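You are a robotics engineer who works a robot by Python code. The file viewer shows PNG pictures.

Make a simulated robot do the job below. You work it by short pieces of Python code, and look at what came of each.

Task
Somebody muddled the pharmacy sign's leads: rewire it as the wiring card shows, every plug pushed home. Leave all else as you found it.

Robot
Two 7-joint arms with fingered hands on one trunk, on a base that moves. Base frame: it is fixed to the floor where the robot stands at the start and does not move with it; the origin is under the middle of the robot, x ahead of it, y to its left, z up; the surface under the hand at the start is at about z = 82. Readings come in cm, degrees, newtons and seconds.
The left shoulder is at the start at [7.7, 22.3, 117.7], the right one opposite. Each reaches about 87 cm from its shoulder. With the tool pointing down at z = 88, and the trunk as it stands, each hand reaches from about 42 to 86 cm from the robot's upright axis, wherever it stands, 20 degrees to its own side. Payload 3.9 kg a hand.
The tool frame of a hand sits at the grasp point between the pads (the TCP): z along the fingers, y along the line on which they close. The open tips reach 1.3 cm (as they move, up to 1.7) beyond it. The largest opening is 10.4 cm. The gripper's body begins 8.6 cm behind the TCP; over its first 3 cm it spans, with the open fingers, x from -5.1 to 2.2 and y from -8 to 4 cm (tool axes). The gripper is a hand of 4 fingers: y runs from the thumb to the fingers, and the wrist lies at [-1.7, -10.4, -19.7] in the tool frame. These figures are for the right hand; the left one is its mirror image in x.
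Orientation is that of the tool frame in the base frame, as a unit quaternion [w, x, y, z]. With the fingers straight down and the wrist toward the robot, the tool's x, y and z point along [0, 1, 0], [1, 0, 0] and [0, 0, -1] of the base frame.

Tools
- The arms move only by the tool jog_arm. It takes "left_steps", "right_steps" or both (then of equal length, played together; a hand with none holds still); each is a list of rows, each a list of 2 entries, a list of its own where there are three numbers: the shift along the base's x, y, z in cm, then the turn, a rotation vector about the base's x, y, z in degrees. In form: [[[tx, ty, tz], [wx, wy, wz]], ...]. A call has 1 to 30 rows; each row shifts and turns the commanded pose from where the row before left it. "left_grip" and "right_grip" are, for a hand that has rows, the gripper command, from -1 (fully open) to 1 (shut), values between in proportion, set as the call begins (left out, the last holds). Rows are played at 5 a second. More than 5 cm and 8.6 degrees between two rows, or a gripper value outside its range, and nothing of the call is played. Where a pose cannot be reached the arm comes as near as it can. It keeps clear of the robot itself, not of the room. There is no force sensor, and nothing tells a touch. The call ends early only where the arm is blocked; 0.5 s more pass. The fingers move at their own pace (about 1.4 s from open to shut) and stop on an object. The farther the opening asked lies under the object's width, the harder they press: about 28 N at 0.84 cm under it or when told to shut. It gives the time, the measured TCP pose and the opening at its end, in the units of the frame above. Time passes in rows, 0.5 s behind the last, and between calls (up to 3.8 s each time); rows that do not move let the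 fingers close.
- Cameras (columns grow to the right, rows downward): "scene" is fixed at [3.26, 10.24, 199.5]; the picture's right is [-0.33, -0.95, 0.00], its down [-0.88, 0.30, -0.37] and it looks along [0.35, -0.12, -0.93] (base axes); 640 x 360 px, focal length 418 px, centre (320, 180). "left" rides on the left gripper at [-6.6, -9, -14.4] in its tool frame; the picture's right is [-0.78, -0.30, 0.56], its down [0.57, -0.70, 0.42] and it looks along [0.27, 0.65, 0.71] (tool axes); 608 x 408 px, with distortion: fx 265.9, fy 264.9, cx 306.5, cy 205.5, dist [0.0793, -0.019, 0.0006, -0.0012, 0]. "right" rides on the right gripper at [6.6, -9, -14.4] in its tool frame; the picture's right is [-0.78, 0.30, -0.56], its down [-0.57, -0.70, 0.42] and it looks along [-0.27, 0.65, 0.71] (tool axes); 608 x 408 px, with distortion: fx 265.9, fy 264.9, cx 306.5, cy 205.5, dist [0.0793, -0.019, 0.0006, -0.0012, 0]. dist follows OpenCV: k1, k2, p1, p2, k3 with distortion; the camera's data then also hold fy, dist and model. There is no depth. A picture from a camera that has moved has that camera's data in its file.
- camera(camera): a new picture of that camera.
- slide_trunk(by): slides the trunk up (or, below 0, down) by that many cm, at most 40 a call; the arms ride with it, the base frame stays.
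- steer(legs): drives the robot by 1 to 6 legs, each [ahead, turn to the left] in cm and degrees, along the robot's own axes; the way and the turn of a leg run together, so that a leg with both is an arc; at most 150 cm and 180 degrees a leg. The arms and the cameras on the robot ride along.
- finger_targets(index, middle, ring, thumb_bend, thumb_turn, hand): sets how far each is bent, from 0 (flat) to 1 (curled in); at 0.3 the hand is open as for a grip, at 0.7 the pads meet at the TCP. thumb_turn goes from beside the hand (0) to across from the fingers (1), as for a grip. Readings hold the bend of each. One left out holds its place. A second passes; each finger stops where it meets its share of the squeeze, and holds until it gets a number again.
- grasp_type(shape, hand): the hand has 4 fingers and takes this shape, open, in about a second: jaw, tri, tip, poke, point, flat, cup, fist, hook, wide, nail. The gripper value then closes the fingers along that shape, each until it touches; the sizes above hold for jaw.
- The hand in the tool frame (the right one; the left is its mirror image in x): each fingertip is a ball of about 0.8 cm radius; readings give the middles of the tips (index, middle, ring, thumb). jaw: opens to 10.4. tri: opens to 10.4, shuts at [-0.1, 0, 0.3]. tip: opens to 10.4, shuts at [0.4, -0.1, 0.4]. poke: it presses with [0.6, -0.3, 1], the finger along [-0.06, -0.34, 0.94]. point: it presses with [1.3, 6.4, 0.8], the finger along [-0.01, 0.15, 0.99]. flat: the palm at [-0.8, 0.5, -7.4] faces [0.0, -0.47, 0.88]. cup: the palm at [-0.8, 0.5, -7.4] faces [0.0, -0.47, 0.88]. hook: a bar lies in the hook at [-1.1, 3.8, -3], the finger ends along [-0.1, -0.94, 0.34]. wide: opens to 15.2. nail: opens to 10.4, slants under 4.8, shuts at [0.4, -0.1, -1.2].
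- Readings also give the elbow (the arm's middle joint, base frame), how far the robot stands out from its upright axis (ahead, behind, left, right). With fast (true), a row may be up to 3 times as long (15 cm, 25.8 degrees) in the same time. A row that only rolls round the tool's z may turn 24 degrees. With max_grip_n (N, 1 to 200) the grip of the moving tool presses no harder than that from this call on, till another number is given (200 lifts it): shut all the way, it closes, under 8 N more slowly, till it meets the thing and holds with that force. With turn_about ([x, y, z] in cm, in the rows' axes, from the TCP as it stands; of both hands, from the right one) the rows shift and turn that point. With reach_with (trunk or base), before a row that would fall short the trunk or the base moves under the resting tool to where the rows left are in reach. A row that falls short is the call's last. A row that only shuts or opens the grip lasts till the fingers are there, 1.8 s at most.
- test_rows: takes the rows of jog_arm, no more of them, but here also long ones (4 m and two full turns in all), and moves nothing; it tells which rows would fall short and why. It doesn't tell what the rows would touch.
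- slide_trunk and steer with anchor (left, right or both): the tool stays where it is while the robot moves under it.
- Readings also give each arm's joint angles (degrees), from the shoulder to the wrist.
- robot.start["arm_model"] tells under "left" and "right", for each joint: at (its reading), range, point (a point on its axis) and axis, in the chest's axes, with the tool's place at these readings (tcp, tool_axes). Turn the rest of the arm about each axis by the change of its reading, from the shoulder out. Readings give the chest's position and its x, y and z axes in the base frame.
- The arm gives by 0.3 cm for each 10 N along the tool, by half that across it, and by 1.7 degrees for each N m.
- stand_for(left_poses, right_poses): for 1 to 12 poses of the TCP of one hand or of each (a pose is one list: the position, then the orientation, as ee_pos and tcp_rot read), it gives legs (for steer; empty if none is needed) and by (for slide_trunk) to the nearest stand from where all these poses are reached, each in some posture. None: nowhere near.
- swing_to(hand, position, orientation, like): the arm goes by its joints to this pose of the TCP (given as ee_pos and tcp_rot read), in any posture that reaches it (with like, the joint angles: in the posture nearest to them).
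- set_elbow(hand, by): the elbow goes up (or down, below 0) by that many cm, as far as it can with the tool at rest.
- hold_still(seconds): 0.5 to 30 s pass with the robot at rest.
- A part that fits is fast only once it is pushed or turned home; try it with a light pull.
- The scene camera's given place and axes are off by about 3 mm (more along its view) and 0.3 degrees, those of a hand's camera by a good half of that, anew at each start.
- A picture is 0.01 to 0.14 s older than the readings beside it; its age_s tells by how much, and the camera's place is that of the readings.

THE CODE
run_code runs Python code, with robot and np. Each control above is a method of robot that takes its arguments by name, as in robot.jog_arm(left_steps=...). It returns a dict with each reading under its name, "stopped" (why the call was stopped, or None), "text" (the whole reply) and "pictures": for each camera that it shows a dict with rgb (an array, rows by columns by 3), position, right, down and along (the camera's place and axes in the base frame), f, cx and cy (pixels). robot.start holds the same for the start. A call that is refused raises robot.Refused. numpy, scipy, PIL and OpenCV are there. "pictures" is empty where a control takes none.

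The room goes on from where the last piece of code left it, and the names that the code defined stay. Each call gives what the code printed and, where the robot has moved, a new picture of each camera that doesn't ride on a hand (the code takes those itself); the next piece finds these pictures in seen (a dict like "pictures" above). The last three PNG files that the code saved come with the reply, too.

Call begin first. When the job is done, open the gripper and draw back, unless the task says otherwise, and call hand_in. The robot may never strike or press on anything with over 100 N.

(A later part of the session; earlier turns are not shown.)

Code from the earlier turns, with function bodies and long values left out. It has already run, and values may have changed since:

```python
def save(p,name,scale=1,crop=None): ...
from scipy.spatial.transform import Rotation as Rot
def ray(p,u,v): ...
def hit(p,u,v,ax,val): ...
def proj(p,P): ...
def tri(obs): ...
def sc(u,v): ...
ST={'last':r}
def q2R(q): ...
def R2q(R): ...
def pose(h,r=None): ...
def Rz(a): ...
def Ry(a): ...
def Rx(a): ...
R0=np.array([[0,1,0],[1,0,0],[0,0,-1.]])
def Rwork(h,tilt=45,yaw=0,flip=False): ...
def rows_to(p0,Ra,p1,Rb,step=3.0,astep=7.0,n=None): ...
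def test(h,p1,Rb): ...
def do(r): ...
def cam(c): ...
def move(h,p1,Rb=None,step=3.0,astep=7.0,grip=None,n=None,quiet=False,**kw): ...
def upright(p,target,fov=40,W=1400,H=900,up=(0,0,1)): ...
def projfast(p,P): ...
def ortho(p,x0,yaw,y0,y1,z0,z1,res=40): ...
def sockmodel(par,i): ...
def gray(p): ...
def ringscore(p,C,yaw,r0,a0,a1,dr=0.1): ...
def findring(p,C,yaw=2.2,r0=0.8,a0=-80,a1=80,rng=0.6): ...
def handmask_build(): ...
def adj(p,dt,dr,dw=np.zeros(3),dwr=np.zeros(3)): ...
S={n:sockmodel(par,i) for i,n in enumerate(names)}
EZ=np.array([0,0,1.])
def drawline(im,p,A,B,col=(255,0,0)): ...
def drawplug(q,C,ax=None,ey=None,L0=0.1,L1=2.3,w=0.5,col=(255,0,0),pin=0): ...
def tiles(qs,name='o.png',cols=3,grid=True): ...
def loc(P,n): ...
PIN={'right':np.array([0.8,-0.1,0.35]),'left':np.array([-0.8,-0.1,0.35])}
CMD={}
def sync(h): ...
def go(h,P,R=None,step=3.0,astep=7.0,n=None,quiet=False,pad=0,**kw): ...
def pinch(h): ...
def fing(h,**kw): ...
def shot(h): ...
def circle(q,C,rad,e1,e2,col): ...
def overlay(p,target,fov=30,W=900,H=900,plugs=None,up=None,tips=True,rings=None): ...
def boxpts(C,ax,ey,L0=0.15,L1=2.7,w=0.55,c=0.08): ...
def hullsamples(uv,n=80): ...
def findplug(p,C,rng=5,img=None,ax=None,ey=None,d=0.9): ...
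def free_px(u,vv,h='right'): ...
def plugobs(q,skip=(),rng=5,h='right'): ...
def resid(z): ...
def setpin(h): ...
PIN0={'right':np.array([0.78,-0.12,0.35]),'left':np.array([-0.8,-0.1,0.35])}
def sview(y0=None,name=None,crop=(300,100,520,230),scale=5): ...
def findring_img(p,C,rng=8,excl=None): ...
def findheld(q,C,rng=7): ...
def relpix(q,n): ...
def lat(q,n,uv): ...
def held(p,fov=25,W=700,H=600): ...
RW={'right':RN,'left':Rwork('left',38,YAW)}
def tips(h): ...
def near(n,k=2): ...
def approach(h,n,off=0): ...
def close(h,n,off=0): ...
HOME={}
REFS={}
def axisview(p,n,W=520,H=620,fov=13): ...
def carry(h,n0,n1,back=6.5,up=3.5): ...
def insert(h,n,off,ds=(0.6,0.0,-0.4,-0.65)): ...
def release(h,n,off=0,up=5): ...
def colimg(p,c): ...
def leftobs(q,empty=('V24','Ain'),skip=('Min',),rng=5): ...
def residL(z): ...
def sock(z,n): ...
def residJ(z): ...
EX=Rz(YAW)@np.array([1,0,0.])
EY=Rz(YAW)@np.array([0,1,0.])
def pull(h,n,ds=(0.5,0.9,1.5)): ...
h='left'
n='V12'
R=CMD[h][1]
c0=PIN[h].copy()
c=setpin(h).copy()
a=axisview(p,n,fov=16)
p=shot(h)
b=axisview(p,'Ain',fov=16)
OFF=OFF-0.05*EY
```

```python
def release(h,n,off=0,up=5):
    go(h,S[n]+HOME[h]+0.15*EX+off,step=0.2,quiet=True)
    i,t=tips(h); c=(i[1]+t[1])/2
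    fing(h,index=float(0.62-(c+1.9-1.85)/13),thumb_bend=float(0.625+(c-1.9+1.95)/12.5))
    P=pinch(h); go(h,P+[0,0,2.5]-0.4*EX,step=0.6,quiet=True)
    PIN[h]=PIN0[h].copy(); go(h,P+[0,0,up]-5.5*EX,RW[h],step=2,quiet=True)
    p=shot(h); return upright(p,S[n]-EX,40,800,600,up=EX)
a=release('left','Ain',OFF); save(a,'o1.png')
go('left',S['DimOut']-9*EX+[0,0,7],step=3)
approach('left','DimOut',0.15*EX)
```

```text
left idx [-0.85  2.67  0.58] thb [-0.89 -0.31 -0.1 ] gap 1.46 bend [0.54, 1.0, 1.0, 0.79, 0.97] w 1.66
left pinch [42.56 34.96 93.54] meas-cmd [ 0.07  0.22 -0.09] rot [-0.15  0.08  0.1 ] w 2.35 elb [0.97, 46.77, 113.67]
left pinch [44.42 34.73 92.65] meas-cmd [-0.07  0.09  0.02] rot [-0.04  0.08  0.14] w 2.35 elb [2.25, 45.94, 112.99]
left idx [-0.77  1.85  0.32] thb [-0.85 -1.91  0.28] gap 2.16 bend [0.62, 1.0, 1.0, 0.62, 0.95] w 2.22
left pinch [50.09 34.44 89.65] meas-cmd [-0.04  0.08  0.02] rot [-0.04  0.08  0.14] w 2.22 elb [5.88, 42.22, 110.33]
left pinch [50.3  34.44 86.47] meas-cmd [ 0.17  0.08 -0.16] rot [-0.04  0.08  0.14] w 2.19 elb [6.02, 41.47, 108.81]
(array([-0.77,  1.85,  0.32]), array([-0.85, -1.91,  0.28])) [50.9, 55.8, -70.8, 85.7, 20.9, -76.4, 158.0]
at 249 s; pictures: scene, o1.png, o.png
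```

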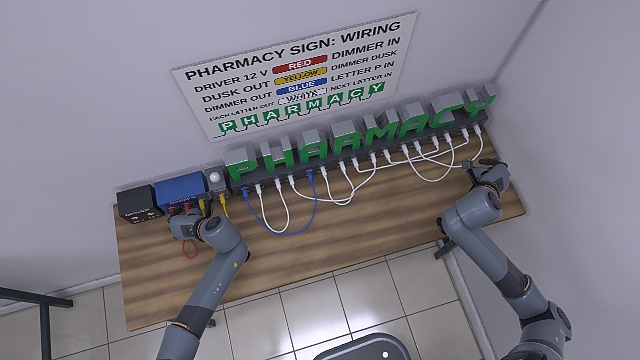

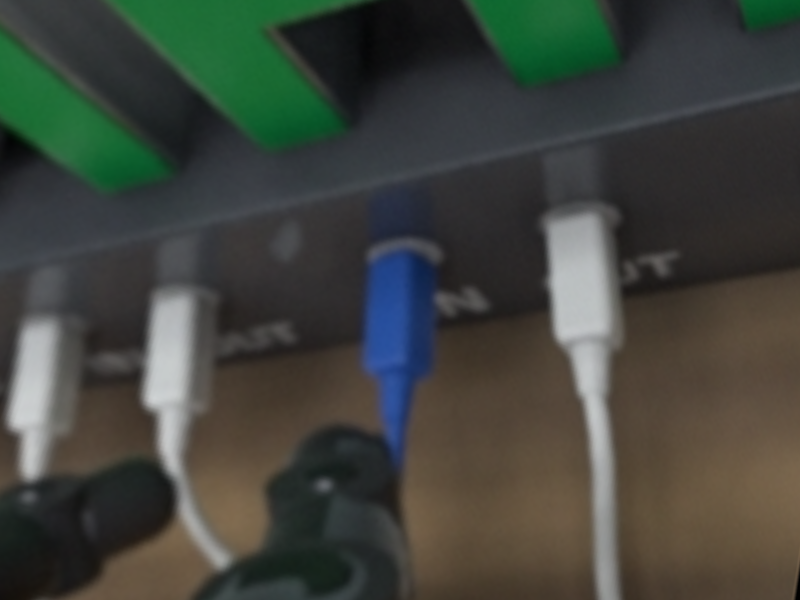

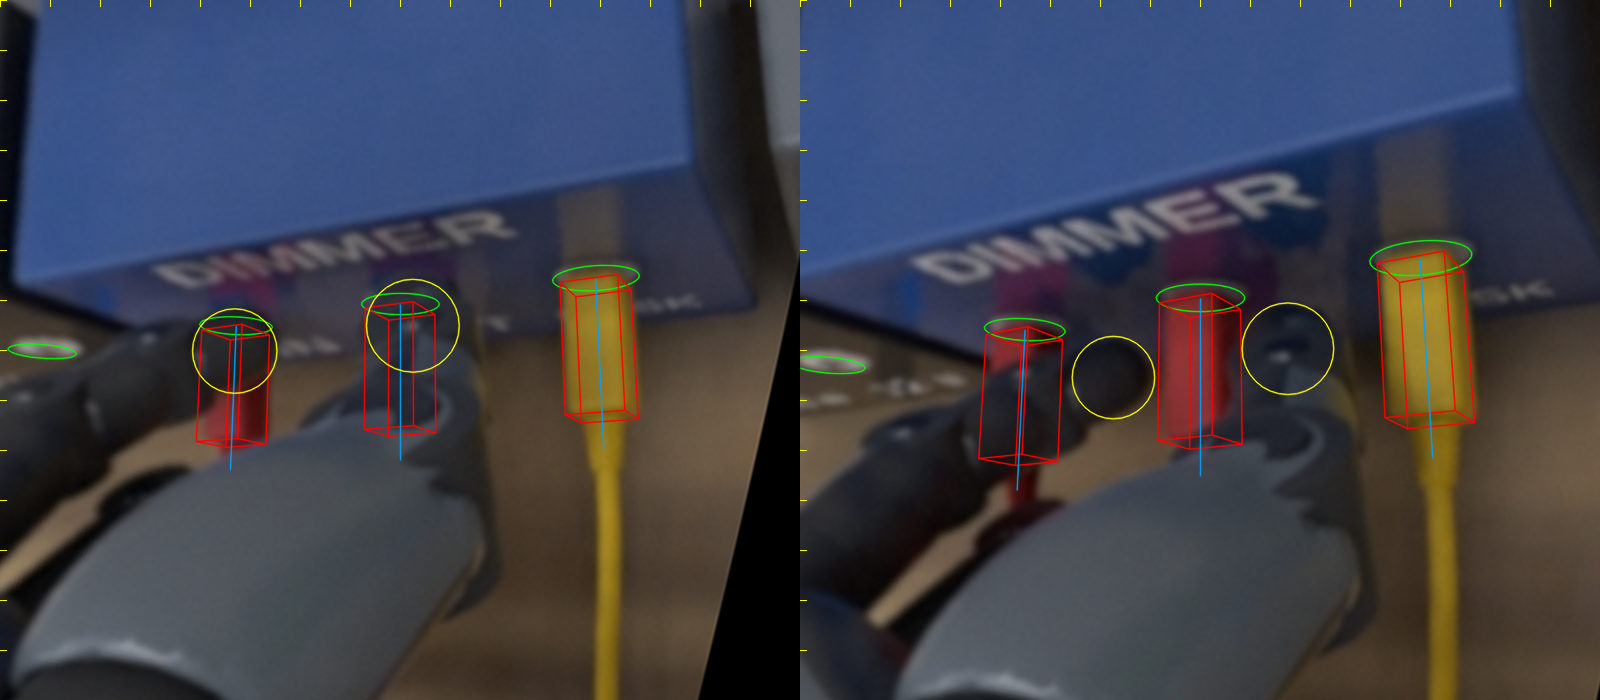

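```python
GR={'right':(0.78,0.73),'left':(0.78,0.73)}
h='left'; n='DimOut'; off=0.15*EX
p=close(h,n,off); Q=[held(p,20,400,500)]+pull(h,n); tiles(Q,cols=4)
```

```text
left idx [-0.73  1.31  0.48] thb [-0.77 -1.35  0.28] gap 1.07 bend [0.66, 1.0, 1.0, 0.66, 0.96] w 1.06
left idx [-0.77  1.08  0.41] thb [-0.76 -1.31  0.45] gap 0.79 bend [0.68, 1.0, 1.0, 0.7, 0.96] w 0.81
left pinch [50.28 34.34 86.56] meas-cmd [ 0.15 -0.02 -0.07] rot [-0.05 -0.06  0.14] w 0.81 elb [6.02, 41.47, 108.81]
home -1.3283274636147497 1.5106059885833535e-05 -0.08458901192493329 (array([-0.77,  1.08,  0.41]), array([-0.76, -1.31,  0.45]))
left pinch [50.04 34.17 86.56] meas-cmd [ 0.39 -0.21  0.02] rot [-0.01  0.04  0.03] w 0.83 elb [5.71, 41.5, 108.96]
0.5 (array([-0.77,  1.08,  0.41]), array([-0.94, -1.28,  0.41]))
left pinch [49.69 34.42 86.43] meas-cmd [ 0.44  0.02 -0.11] rot [-0.05 -0.06  0.14] w 0.84 elb [5.85, 41.99, 109.01]
0.9 (array([-0.77,  1.08,  0.41]), array([-0.94, -1.28,  0.41]))
left pinch [48.76 34.52 86.37] meas-cmd [ 0.11  0.08 -0.17] rot [-0.12  0.05  0.36] w 0.82 elb [5.21, 42.6, 109.34]
1.5 (array([-0.77,  1.08,  0.41]), array([-0.85, -1.23,  0.41]))
at 255 s; pictures: scene, o.png
```

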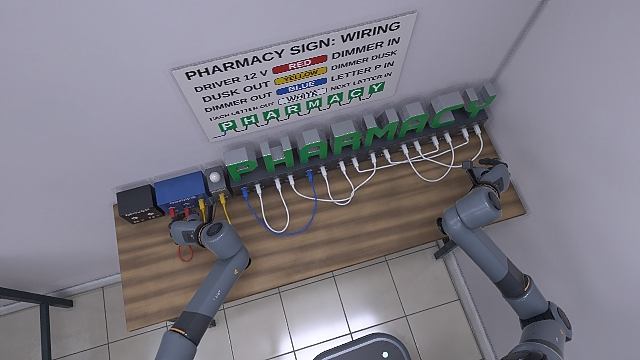

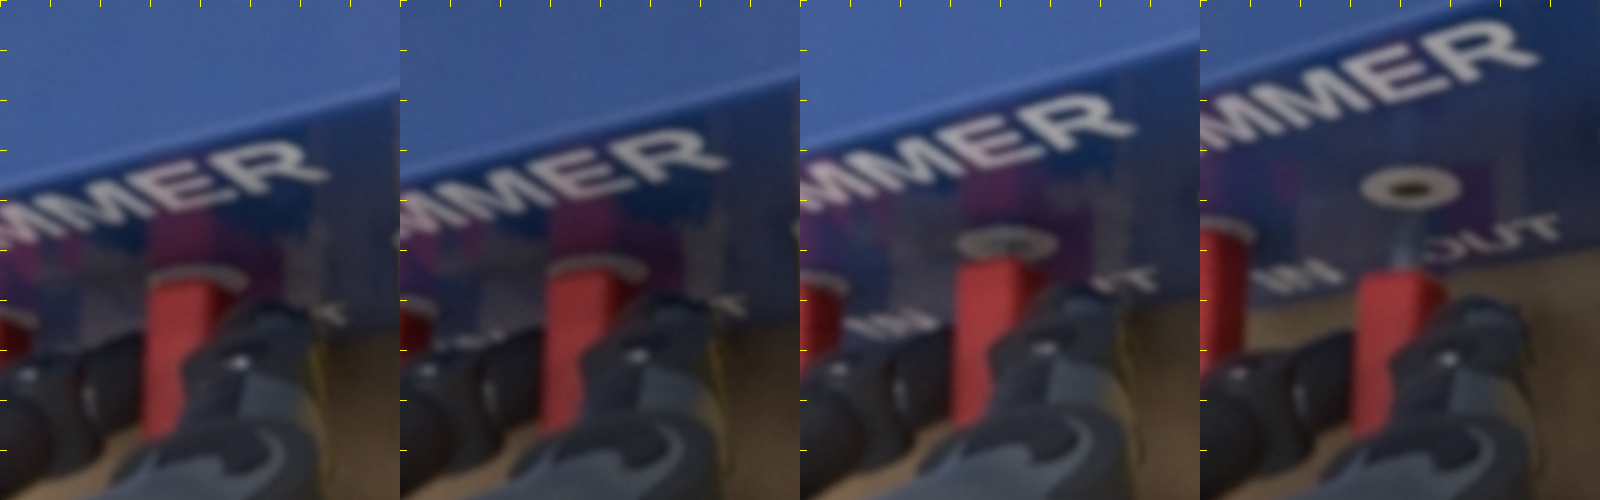

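```python
a=axisview(REFS[h],n,fov=16)
carry(h,'DimOut','V12',back=5.5,up=3)
go(h,S['V12']+HOME[h]-1.5*EX,step=0.5); p=shot(h); b=axisview(p,'V12',fov=16); print(tips(h),ST['last']['left_joint angles'])
tiles([a,b,held(p,45,520,620)],cols=3)
```

```text
axisview DimOut score 47 px per mm 10.2 side [0.04 0.87 0.5 ] ring shift [1.35 2.35]
left pinch [49.19 44.72 86.52] meas-cmd [ 0.03  0.14 -0.02] rot [-0.12  0.05  0.36] w 0.83 elb [2.3, 45.1, 110.7]
axisview V12 score 60 px per mm 10.1 side [0.04 0.87 0.49] ring shift [0.55 0.6 ]
(array([-0.77,  1.08,  0.41]), array([-0.85, -1.23,  0.41])) [45.8, 65.3, -68.1, 83.8, 22.2, -65.0, 154.1]
at 260 s; pictures: scene, o.png
```

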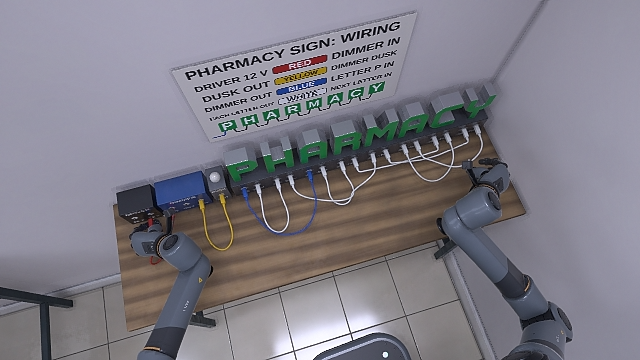

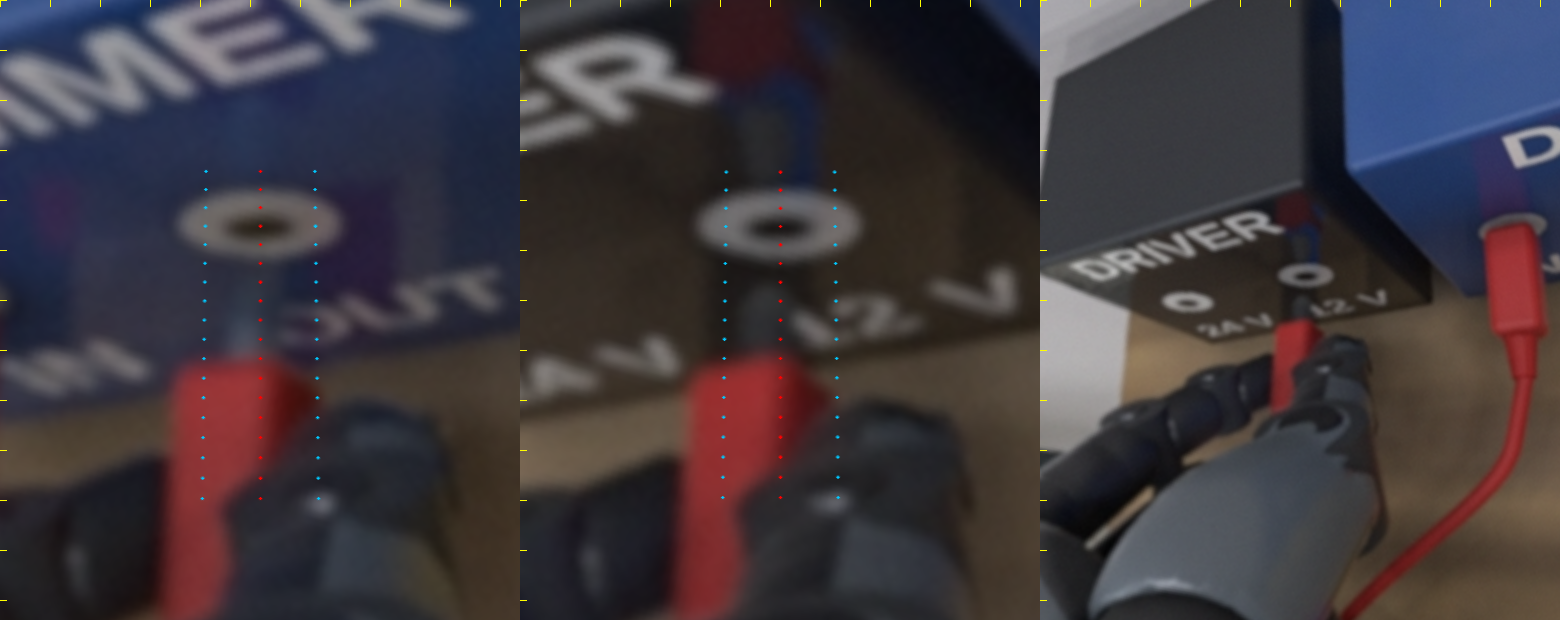

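```python
OFF=-0.22*EY
go(h,S['V12']+HOME[h]-1.25*EX+OFF,Rz(2)@CMD[h][1],step=0.5); p=shot(h); b=axisview(p,'V12',fov=16); save(b,'o1.png')
tiles(insert(h,'V12',OFF,(0.65,0.1)),cols=2)
```

```text
left pinch [49.44 44.46 86.54] meas-cmd [0.03 0.11 0.  ] rot [-0.21  0.08  0.39] w 0.83 elb [2.77, 44.53, 110.26]
axisview V12 score 55 px per mm 10.3 side [0.04 0.86 0.51] ring shift [ 1.8  -0.35]
left pinch [49.85 44.49 86.45] meas-cmd [-0.15  0.17 -0.09] rot [-0.1   0.3   0.42] w 0.82 elb [3.15, 44.22, 110.44]
0.65 (array([-0.77,  1.08,  0.41]), array([-0.85, -1.23,  0.41]))
left pinch [50.13 44.59 86.67] meas-cmd [-0.42  0.3   0.13] rot [0.01 0.3  0.46] w 0.84 elb [3.69, 43.97, 110.61]
0.1 (array([-0.77,  1.08,  0.41]), array([-0.61, -1.19,  0.41]))
at 268 s; pictures: scene, o1.png, o.png
```

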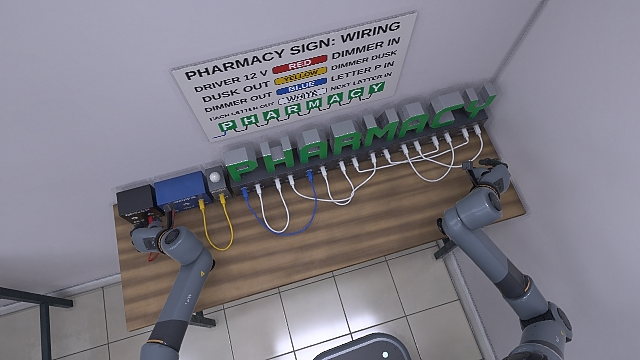

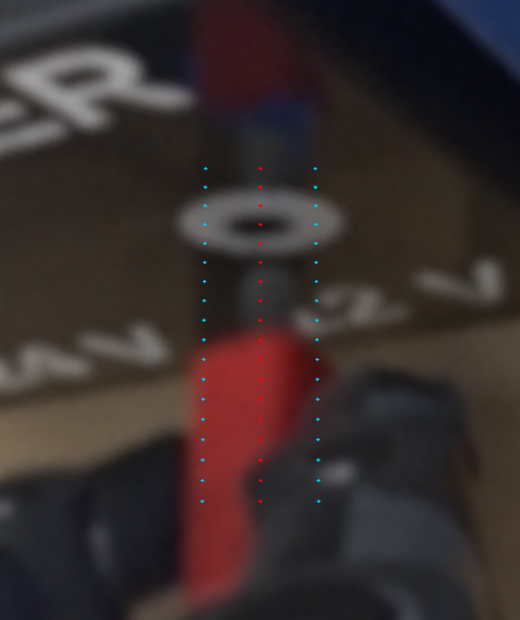

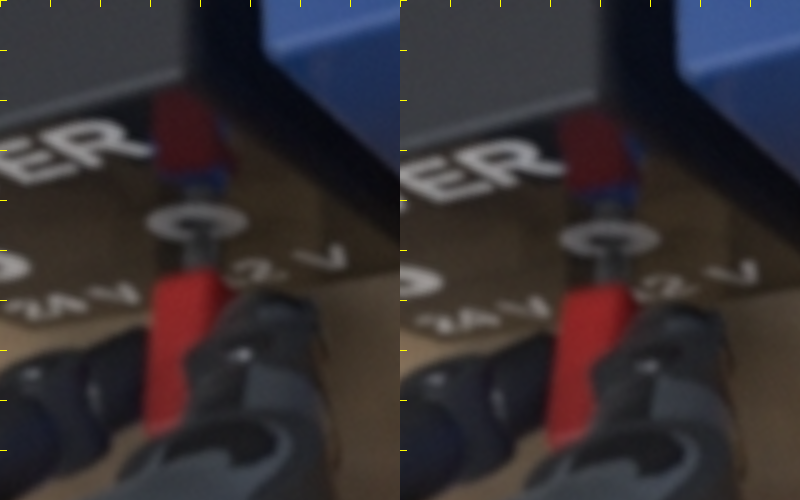

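```python
pc=shot(h)
go(h,S['V12']+HOME[h]-1.2*EX+OFF,step=0.2); print(tips(h))
def avgshot(h,k=4):
    P=[shot(h) for _ in range(k)]; q=P[0]; q['rgb']=np.mean([x['rgb'] for x in P],0).astype(np.uint8); q.pop('g',None); return q
def enh(q,lo=20,hi=150):
    q=dict(q); q['rgb']=np.clip((q['rgb'].astype(float)-lo)/(hi-lo)*255,0,255).astype(np.uint8); return q
p=avgshot(h)
tiles([enh(axisview(x,'V12',520,700,14)) for x in (pc,p)],cols=2)
```

```text
left pinch [49.45 44.41 86.47] meas-cmd [-0.    0.06 -0.07] rot [-0.1   0.08  0.42] w 0.85 elb [2.85, 44.61, 110.44]
(array([-0.77,  1.08,  0.41]), array([-0.83, -1.28,  0.36]))
axisview V12 score 36 px per mm 11.8 side [0.04 0.86 0.5 ] ring shift [ 1.65 -0.05]
axisview V12 score 55 px per mm 11.6 side [0.04 0.86 0.51] ring shift [ 1.1  -0.25]
at 271 s; pictures: scene, o.png
```

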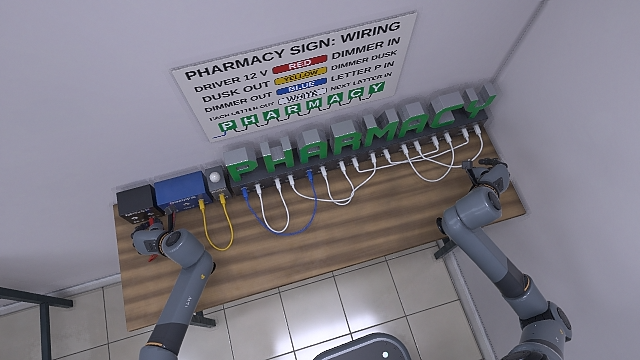

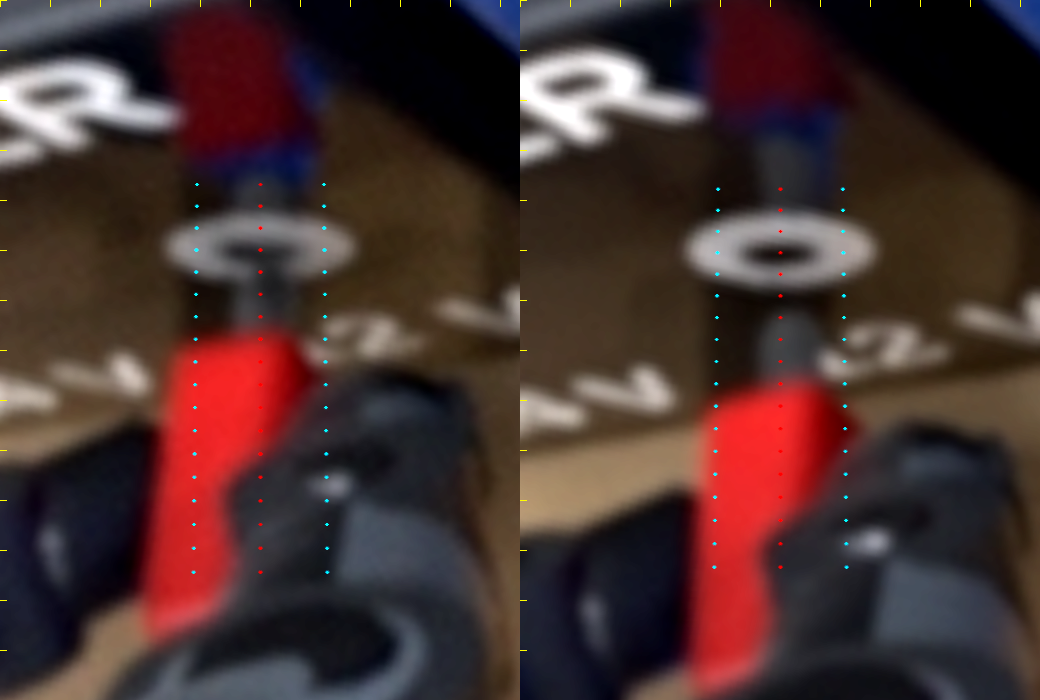

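```python
OFF=OFF+np.array([0,0,0.17])
go(h,S['V12']+HOME[h]-1.2*EX+OFF,step=0.2)
Q=[enh(axisview(shot(h),'V12',520,700,14))]
for d in (0.6,0.25):
    go(h,S['V12']+HOME[h]-d*EX+OFF,step=0.15); print(tips(h))
    Q.append(enh(axisview(shot(h),'V12',520,700,14)))
tiles(Q,cols=3)
```

```text
left pinch [49.43 44.43 86.55] meas-cmd [-0.02  0.08 -0.16] rot [-0.1   0.08  0.42] w 0.85 elb [3.02, 44.85, 110.82]
axisview V12 score 62 px per mm 11.6 side [0.04 0.86 0.51] ring shift [0.15 1.25]
left pinch [49.91 44.51 86.66] meas-cmd [-0.14  0.19 -0.05] rot [-0.07  0.3   0.31] w 0.85 elb [3.36, 44.62, 110.48]
(array([-0.77,  1.08,  0.41]), array([-0.83, -1.28,  0.36]))
axisview V12 score 34 px per mm 11.7 side [0.04 0.86 0.51] ring shift [ 1.55 -0.65]
left pinch [49.99 44.62 86.71] meas-cmd [-0.41  0.32  0.  ] rot [-0.18  0.19  0.64] w 0.84 elb [3.65, 44.23, 110.3]
(array([-0.81,  0.98,  0.41]), array([-0.71, -1.24,  0.35]))
axisview V12 score 39 px per mm 11.7 side [0.04 0.86 0.5 ] ring shift [0.3 0.9]
at 278 s; pictures: scene, o.png
```

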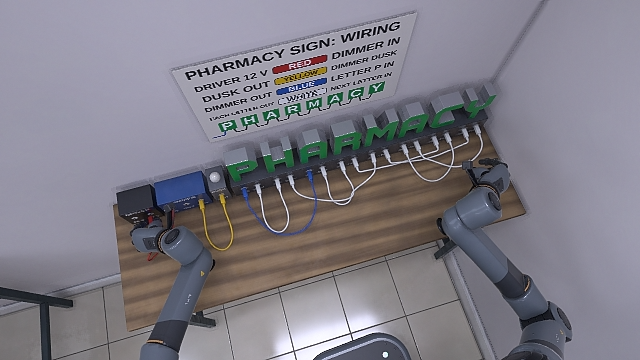

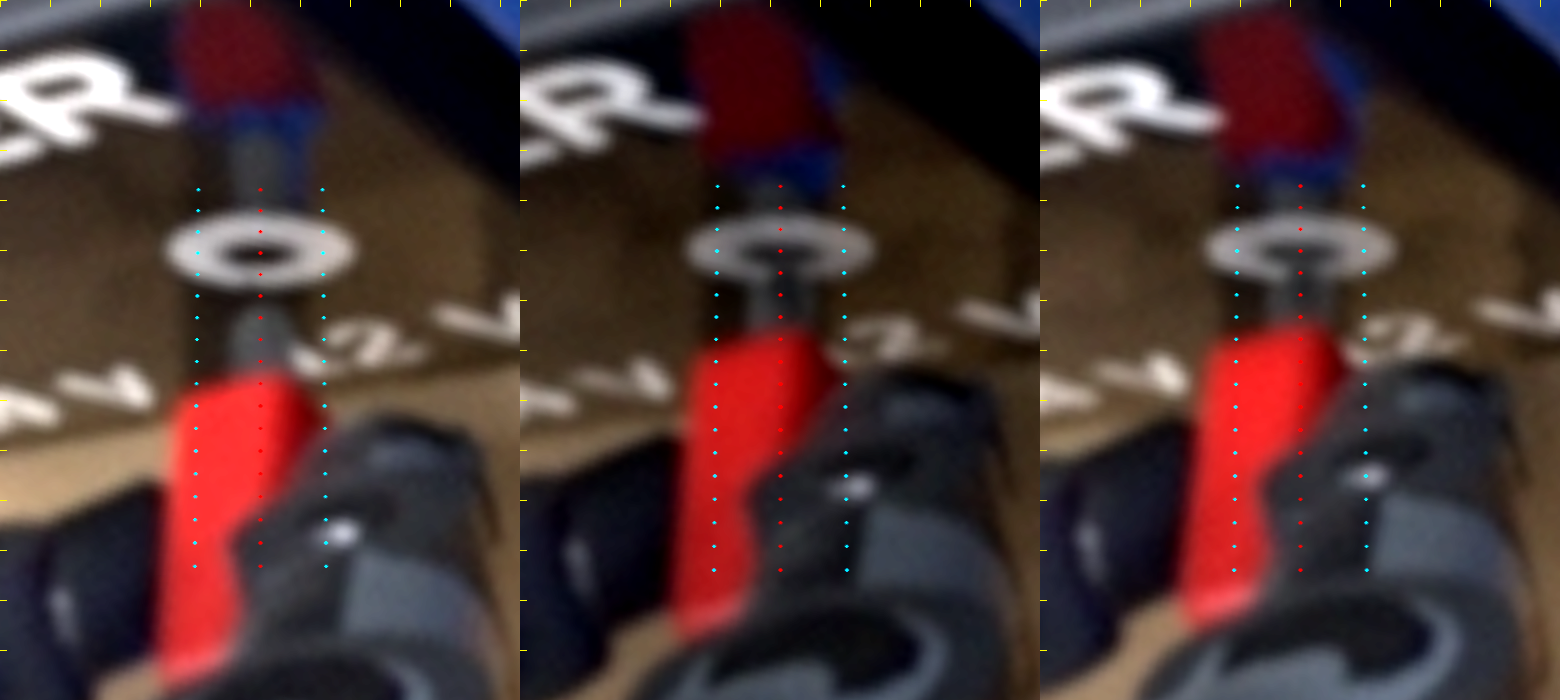

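```python
Q=[]
for dy,d in ((-0.12,0.25),(-0.24,0.25),(-0.24,0.1)):
    go(h,S['V12']+HOME[h]-d*EX+OFF+dy*EY,step=0.1); print(tips(h))
    Q.append(enh(axisview(shot(h),'V12',520,700,14)))
tiles(Q,cols=3)
```

```text
left pinch [50.04 44.45 86.69] meas-cmd [-0.36  0.27 -0.02] rot [-0.14  0.19  0.53] w 0.84 elb [3.62, 44.31, 110.43]
(array([-0.82,  1.1 ,  0.39]), array([-0.68, -1.19,  0.42]))
axisview V12 score 35 px per mm 11.7 side [0.04 0.86 0.51] ring shift [ 1.05 -1.6 ]
left pinch [50.11 44.38 86.7 ] meas-cmd [-0.28  0.32 -0.01] rot [-0.07  0.19  0.68] w 0.85 elb [3.56, 44.2, 110.22]
(array([-0.82,  1.1 ,  0.39]), array([-0.68, -1.19,  0.42]))
axisview V12 score 37 px per mm 11.6 side [0.04 0.86 0.51] ring shift [ 1.95 -0.4 ]
left pinch [50.16 44.37 86.74] meas-cmd [-0.38  0.32  0.03] rot [0.08 0.19 0.61] w 0.84 elb [3.56, 44.2, 110.22]
(array([-0.82,  1.1 ,  0.39]), array([-0.66, -1.28,  0.41]))
axisview V12 score 38 px per mm 11.6 side [0.04 0.86 0.51] ring shift [ 2.   -0.35]
at 281 s; pictures: scene, o.png
```

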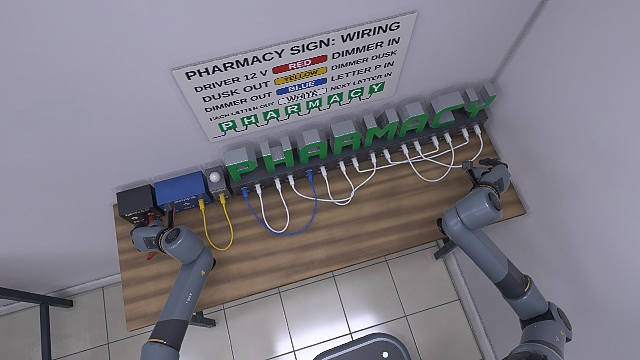

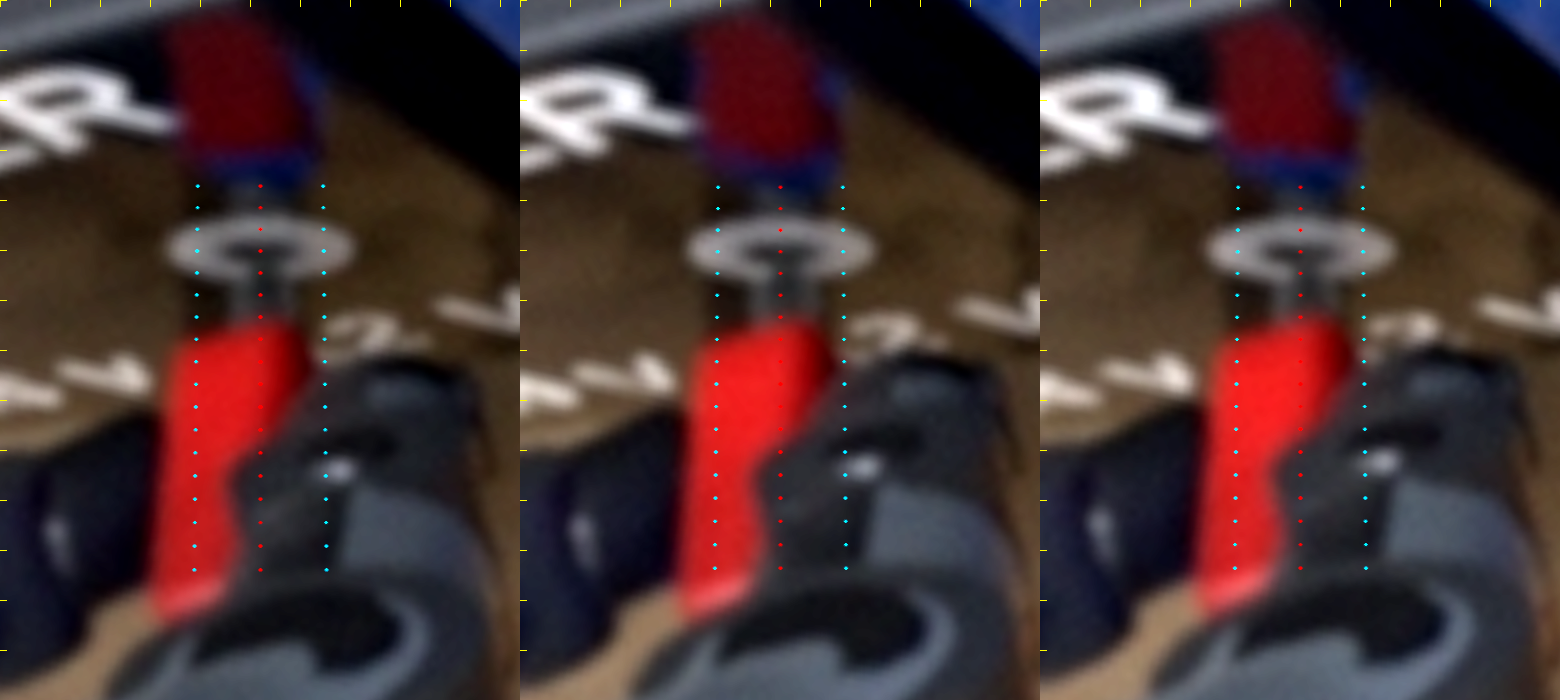

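```python
go(h,S['V12']+HOME[h]-1.3*EX+OFF,step=0.2)
own=avgshot(h)
go(h,S['V12']+HOME[h]-6*EX+[0,0,4],step=1.5)
PL=np.array([39,31,96.]); RL=Rz(-70)@RW['left']
go(h,PL,RL,step=2); print(tips(h))
Rs=Ry(-35)@R0
go('right',[32,-15,97],Rs)
go('right',PL+[-4,-20,-3.5],Rs,step=2.5)
v=shot('right'); save(v,'r.png',2); save(upright(v,PL,22,1000,700),'u.png')
```

```text
left pinch [49.27 44.49 86.65] meas-cmd [-0.08  0.14 -0.06] rot [0.   0.08 0.46] w 0.81 elb [2.91, 44.98, 110.22]
left pinch [44.71 44.8  90.53] meas-cmd [ 0.04 -0.01 -0.01] rot [0.   0.08 0.46] w 0.81 elb [-0.77, 47.96, 114.0]
left pinch [38.99 31.06 95.93] meas-cmd [-0.01  0.06 -0.07] rot [-0.19  0.14  0.06] w 0.8 elb [-6.59, 49.9, 123.3]
(array([-0.82,  1.1 ,  0.39]), array([-0.89, -1.27,  0.4 ]))
right pinch [ 31.94 -14.99  97.05] meas-cmd [-0.06  0.01  0.05] rot [-0.28 -0.31  0.08] w 2.21 elb [-7.04, -46.11, 102.76]
right pinch [34.86 11.04 92.73] meas-cmd [-0.14  0.04  0.23] rot [-0.13 -0.31  0.13] w 2.21 elb [5.64, -23.95, 96.36]
at 298 s; pictures: scene, r.png, u.png
```

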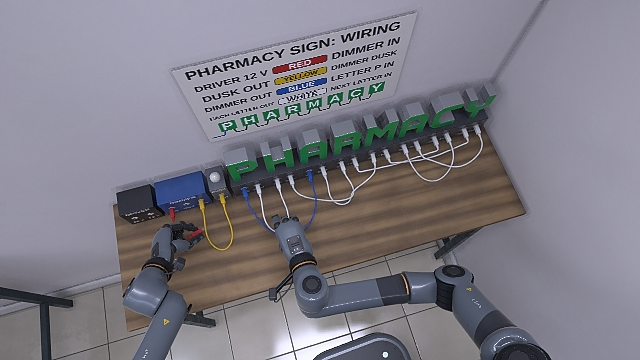

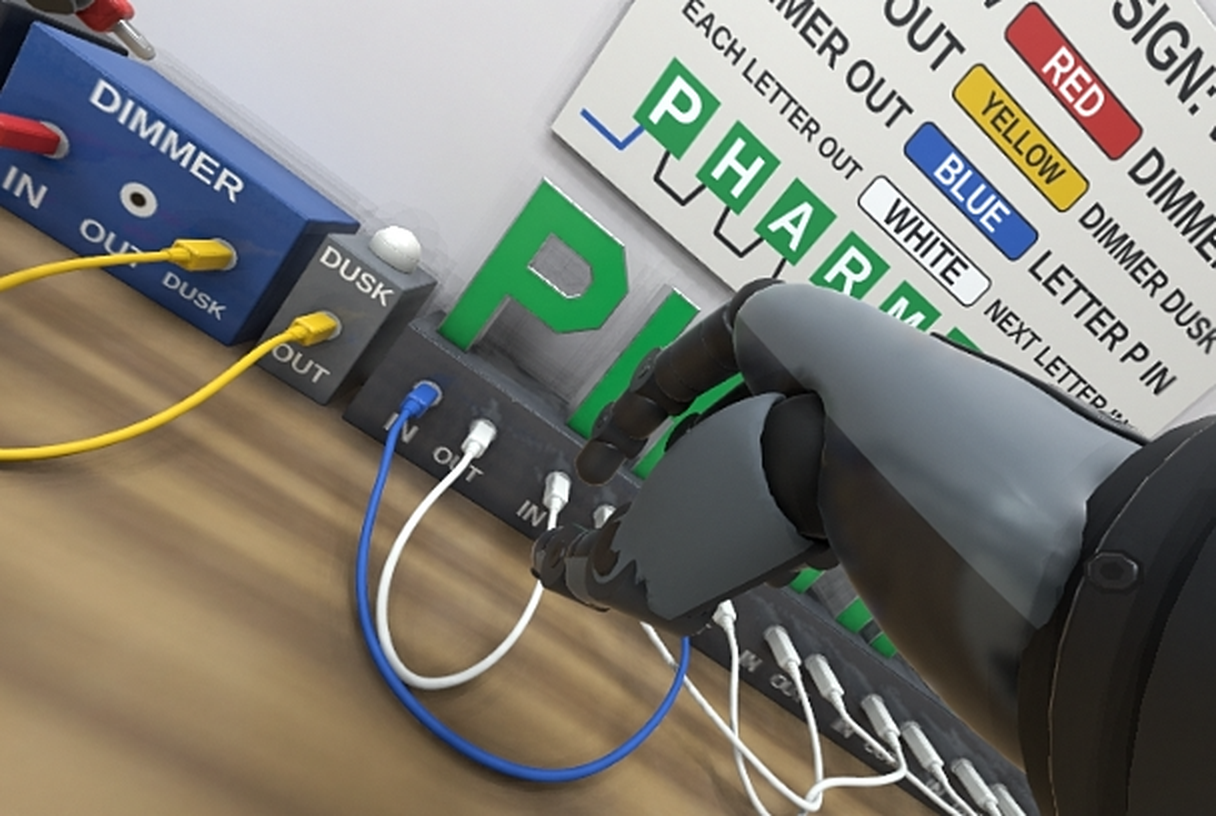

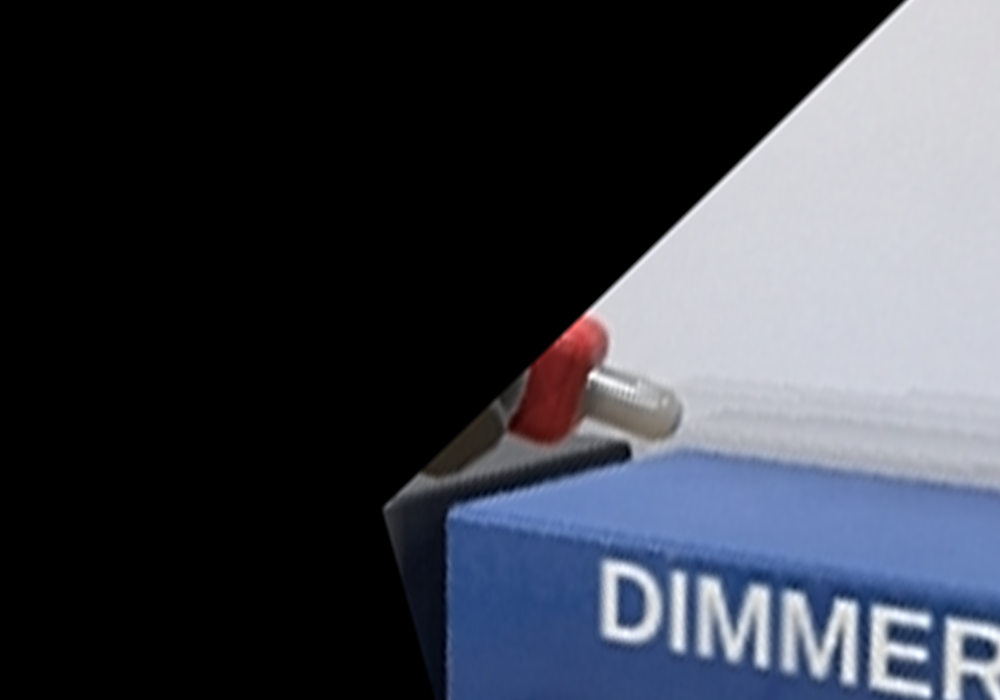

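```python
go('right',PL+[-5,-16,-3],Rz(16)@Rs,step=2)
v=shot('right'); w=avgshot('left'); save(v,'r.png',2)
ax0=RL@RW['left'].T@EX
qa=upright(v,PL+0.5*ax0,16,800,700); qb=enh(upright(w,PL+0.5*ax0,20,800,700,up=ax0),10,200)
tiles([qa,qb],cols=2); print(tips('left'),qa['along'],qb['along'])
```

```text
right pinch [33.81 15.08 93.06] meas-cmd [-0.19  0.08  0.06] rot [-0.06 -0.09 -0.08] w 2.21 elb [6.17, -25.55, 97.26]
(array([-0.82,  1.1 ,  0.39]), array([-0.89, -1.27,  0.4 ])) [ 0.83  0.54 -0.15] [ 0.54 -0.13 -0.83]
at 300 s; pictures: scene, r.png, o.png
```

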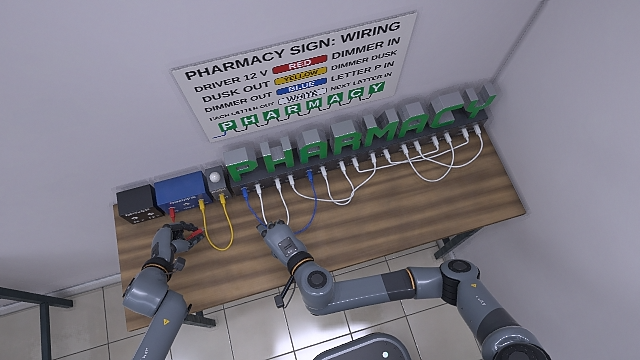

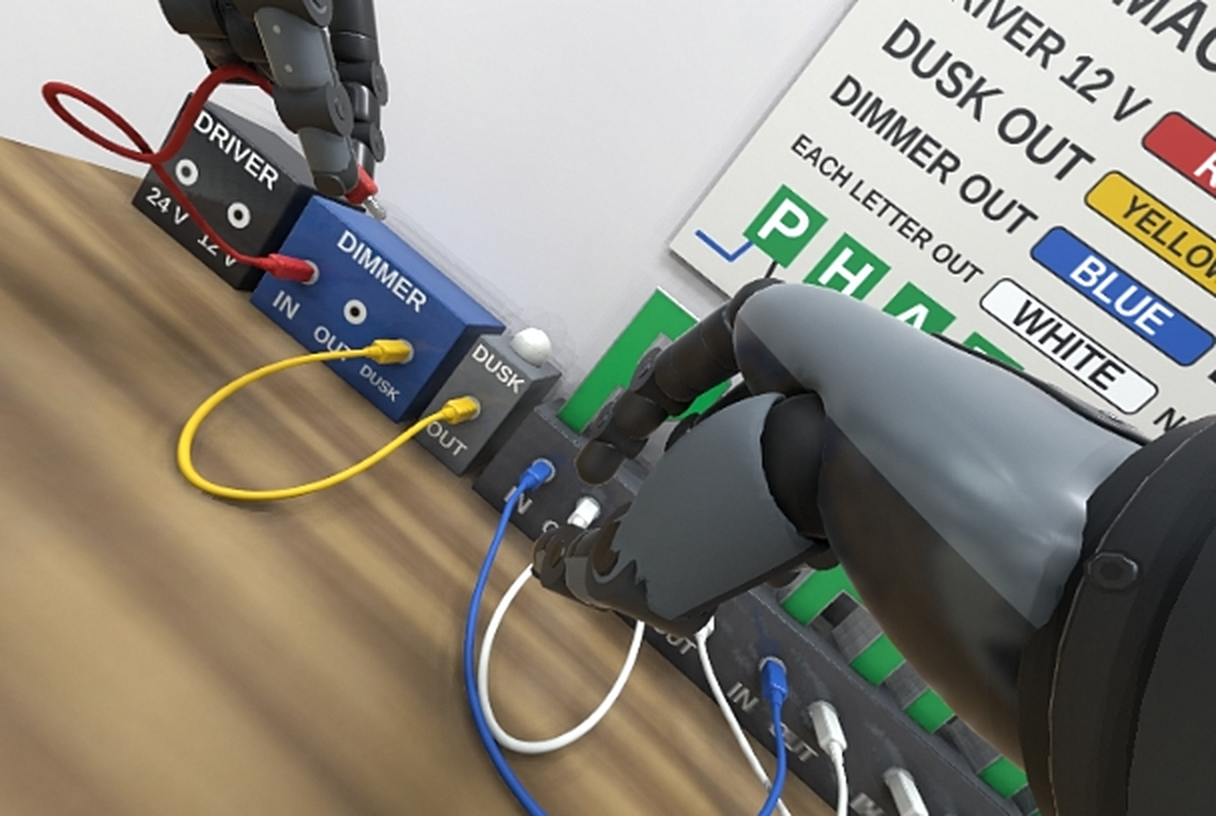

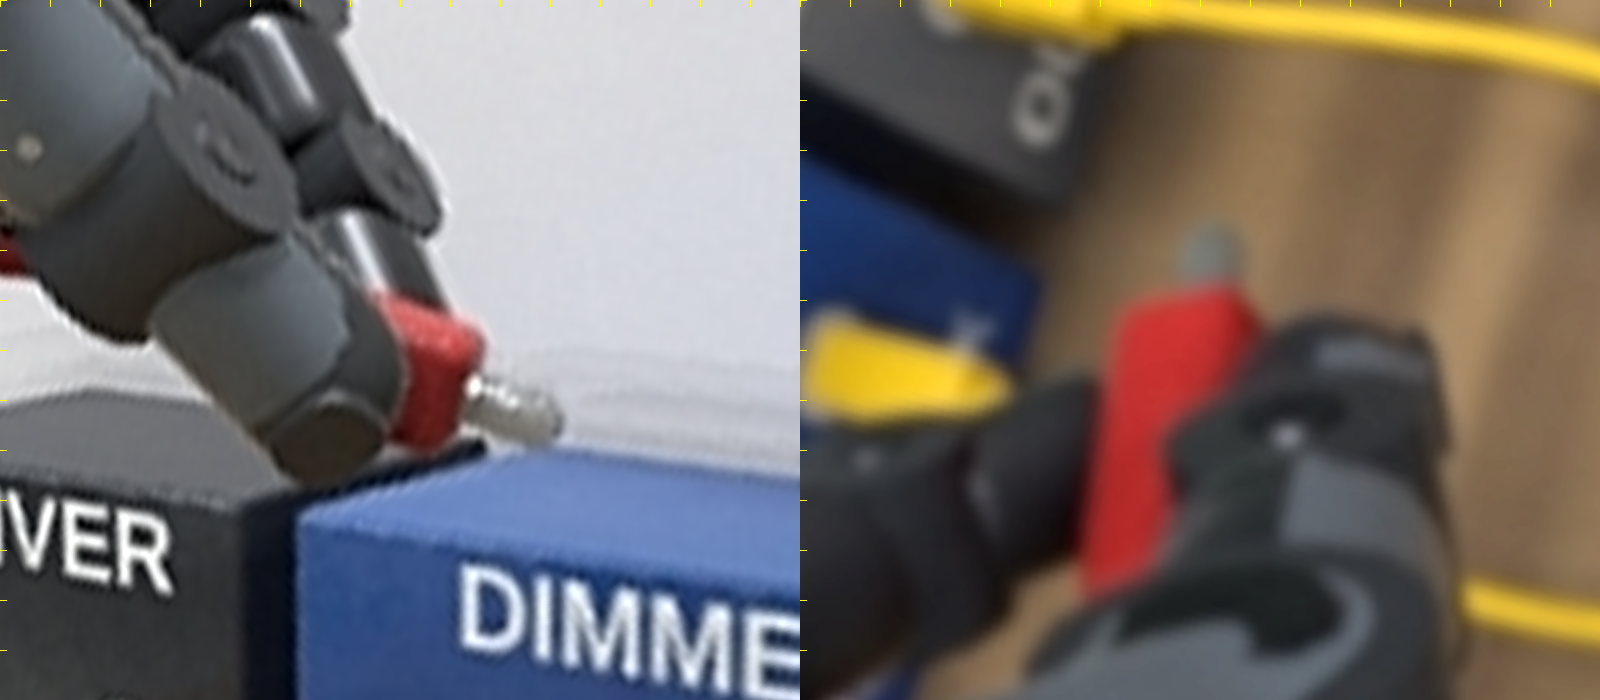

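```python
T,e=tri([(qa,535,415),(qb,413,252)]); print('tip',T,e,'rel pinch',(T-PL)@ax0,(T-PL)@np.cross(EZ,ax0),(T-PL)[2])
def planeN(q,a,b): n=np.cross(ray(q,*a)[1],ray(q,*b)[1]); return n/np.linalg.norm(n)
ax=np.cross(planeN(qa,(535,415),(10,250)),planeN(qb,(320,320),(281,585))); ax/=np.linalg.norm(ax); ax*=np.sign(ax@ax0)
print('axis',ax@ax0,ax@np.cross(EZ,ax0),ax[2],'pitch',np.degrees(np.arcsin(ax[2])))
t,Rm=w['tool']; axT=Rm.T@ax; TT=Rm.T@(T-t); print(axT,TT, 'pinch to tip along/across',(TT-PIN['left'])@axT,(TT-PIN['left'])-axT*((TT-PIN['left'])@axT))
go('right',[32,0,97],Rs,step=2.5); go('right',[32,-30,99],Rs)
def align_R(axT,R):
    a=R@axT; v=np.cross(a,EX); return Rot.from_rotvec(v/np.linalg.norm(v)*np.arcsin(np.linalg.norm(v))).as_matrix()@R
RA=align_R(axT,RW['left']); print(Rot.from_matrix(RA@RW['left'].T).as_rotvec(degrees=True))
PINsave=PIN['left'].copy(); PIN['left']=TT.copy()   # now steering the centre of the pin's rounded tip
go('left',S['V12']-4*EX+[0,0,4],RA,step=2)
go('left',S['V12']-0.7*EX,RA,step=1)
p=avgshot('left'); print(tips('left'),ST['last']['left_joint angles'])
tiles([enh(axisview(p,'V12',620,700,16)),held(p,45,620,700)],cols=2)
```

```text
tip [39.78 29.51 95.34] [0.09, 0.09] rel pinch 1.65093055293113 0.304427526405696 -0.6602066011138135
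axis 0.9654880321839833 0.02484453402993901 -0.25925973238884426 pitch -15.026141827158652
[-0.6   0.02  0.8 ] [-1.89  0.15  1.99] pinch to tip along/across 1.9272638782226748 [0.03 0.22 0.02]
right pinch [31.94  0.   97.09] meas-cmd [-0.06  0.    0.09] rot [0.21 0.03 0.15] w 2.21 elb [2.58, -33.84, 96.65]
right pinch [ 31.96 -30.02  98.92] meas-cmd [-0.04 -0.02 -0.08] rot [ 0.37 -0.08  0.46] w 2.21 elb [-17.31, -50.82, 112.61]
[ -0.75 -15.05  -1.32]
left pinch [47.92 44.6  90.59] meas-cmd [-0.07 -0.04 -0.03] rot [ 0.09 -0.06  0.03] w 0.8 elb [-4.8, 46.77, 104.87]
left pinch [51.28 44.45 86.64] meas-cmd [-0.01 -0.02  0.01] rot [ 0.14  0.04 -0.07] w 0.81 elb [-2.26, 42.64, 100.86]
(array([-0.82,  1.1 ,  0.39]), array([-0.89, -1.27,  0.4 ])) [22.6, 51.1, -37.0, 80.9, -8.3, -57.5, 154.1]
axisview V12 score 81 px per mm 11.8 side [0.04 0.84 0.55] ring shift [ 0.1  -0.25]
at 309 s; pictures: scene, o.png
```

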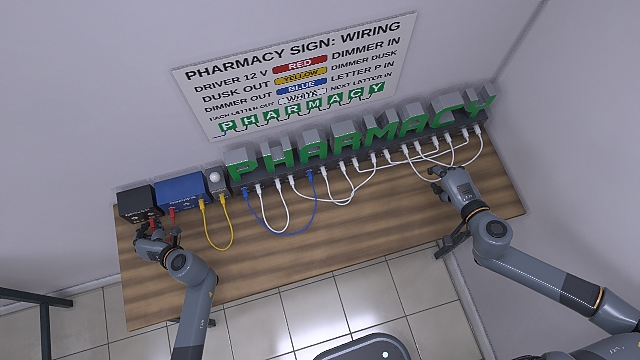

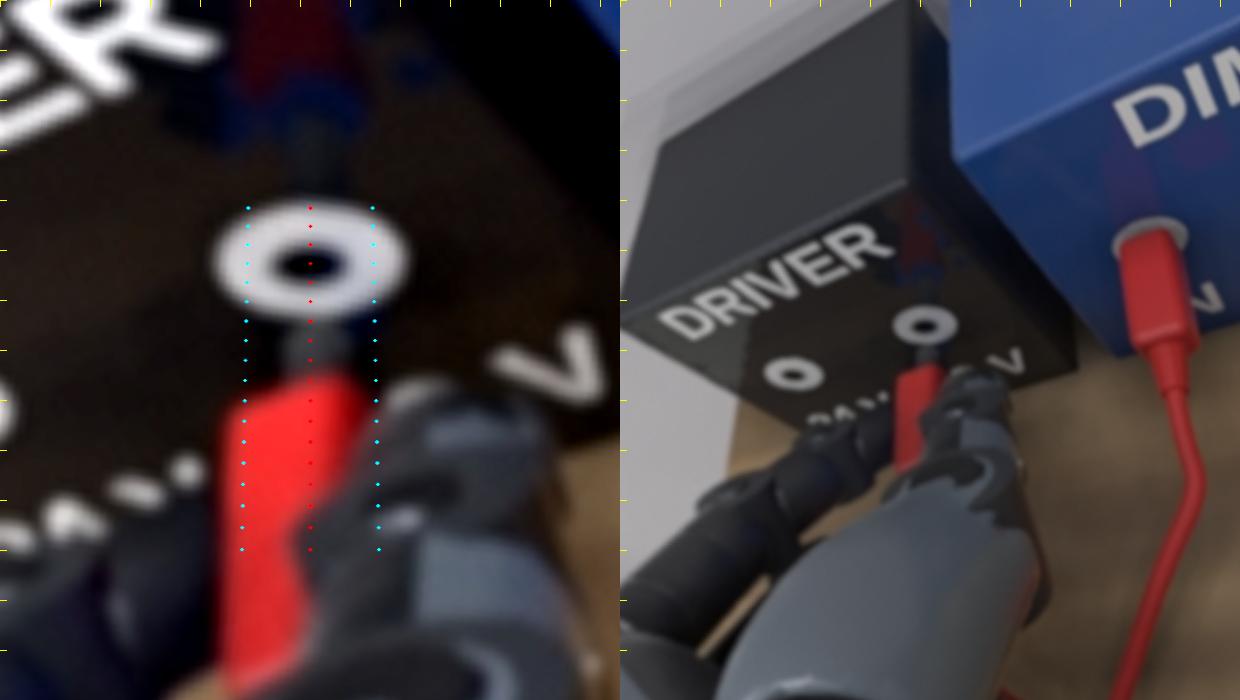

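```python
Q=[]; OFF=0.04*EY
for d in (-0.1,0.2,0.5):
    go(h,S['V12']+d*EX+OFF-0.1*max(0,d+0.1)*EY,step=0.12); print(tips(h))
    Q.append(enh(axisview(shot(h),'V12',520,700,14)))
tiles(Q,cols=3)
```

```text
left pinch [51.7  44.65 86.53] meas-cmd [-0.19  0.17 -0.1 ] rot [ 0.14  0.04 -0.07] w 0.81 elb [-2.09, 42.46, 100.94]
(array([-0.82,  1.1 ,  0.39]), array([-0.89, -1.27,  0.4 ]))
axisview V12 score 66 px per mm 11.5 side [0.04 0.84 0.54] ring shift [-0.4  0.6]
left pinch [52.11 44.52 86.5 ] meas-cmd [-0.08  0.08 -0.13] rot [ 0.14  0.04 -0.07] w 0.79 elb [-1.95, 42.33, 100.71]
(array([-0.87,  0.98,  0.32]), array([-0.89, -1.27,  0.4 ]))
axisview V12 score 42 px per mm 11.6 side [0.04 0.84 0.54] ring shift [ 1.45 -0.55]
left pinch [52.17 44.6  86.57] meas-cmd [-0.32  0.21 -0.06] rot [ 0.14  0.04 -0.07] w 0.79 elb [-1.67, 42.09, 100.89]
(array([-0.87,  0.98,  0.32]), array([-0.89, -1.27,  0.4 ]))
axisview V12 score 41 px per mm 11.7 side [0.04 0.84 0.54] ring shift [0.95 2.  ]
at 313 s; pictures: scene, o.png
```

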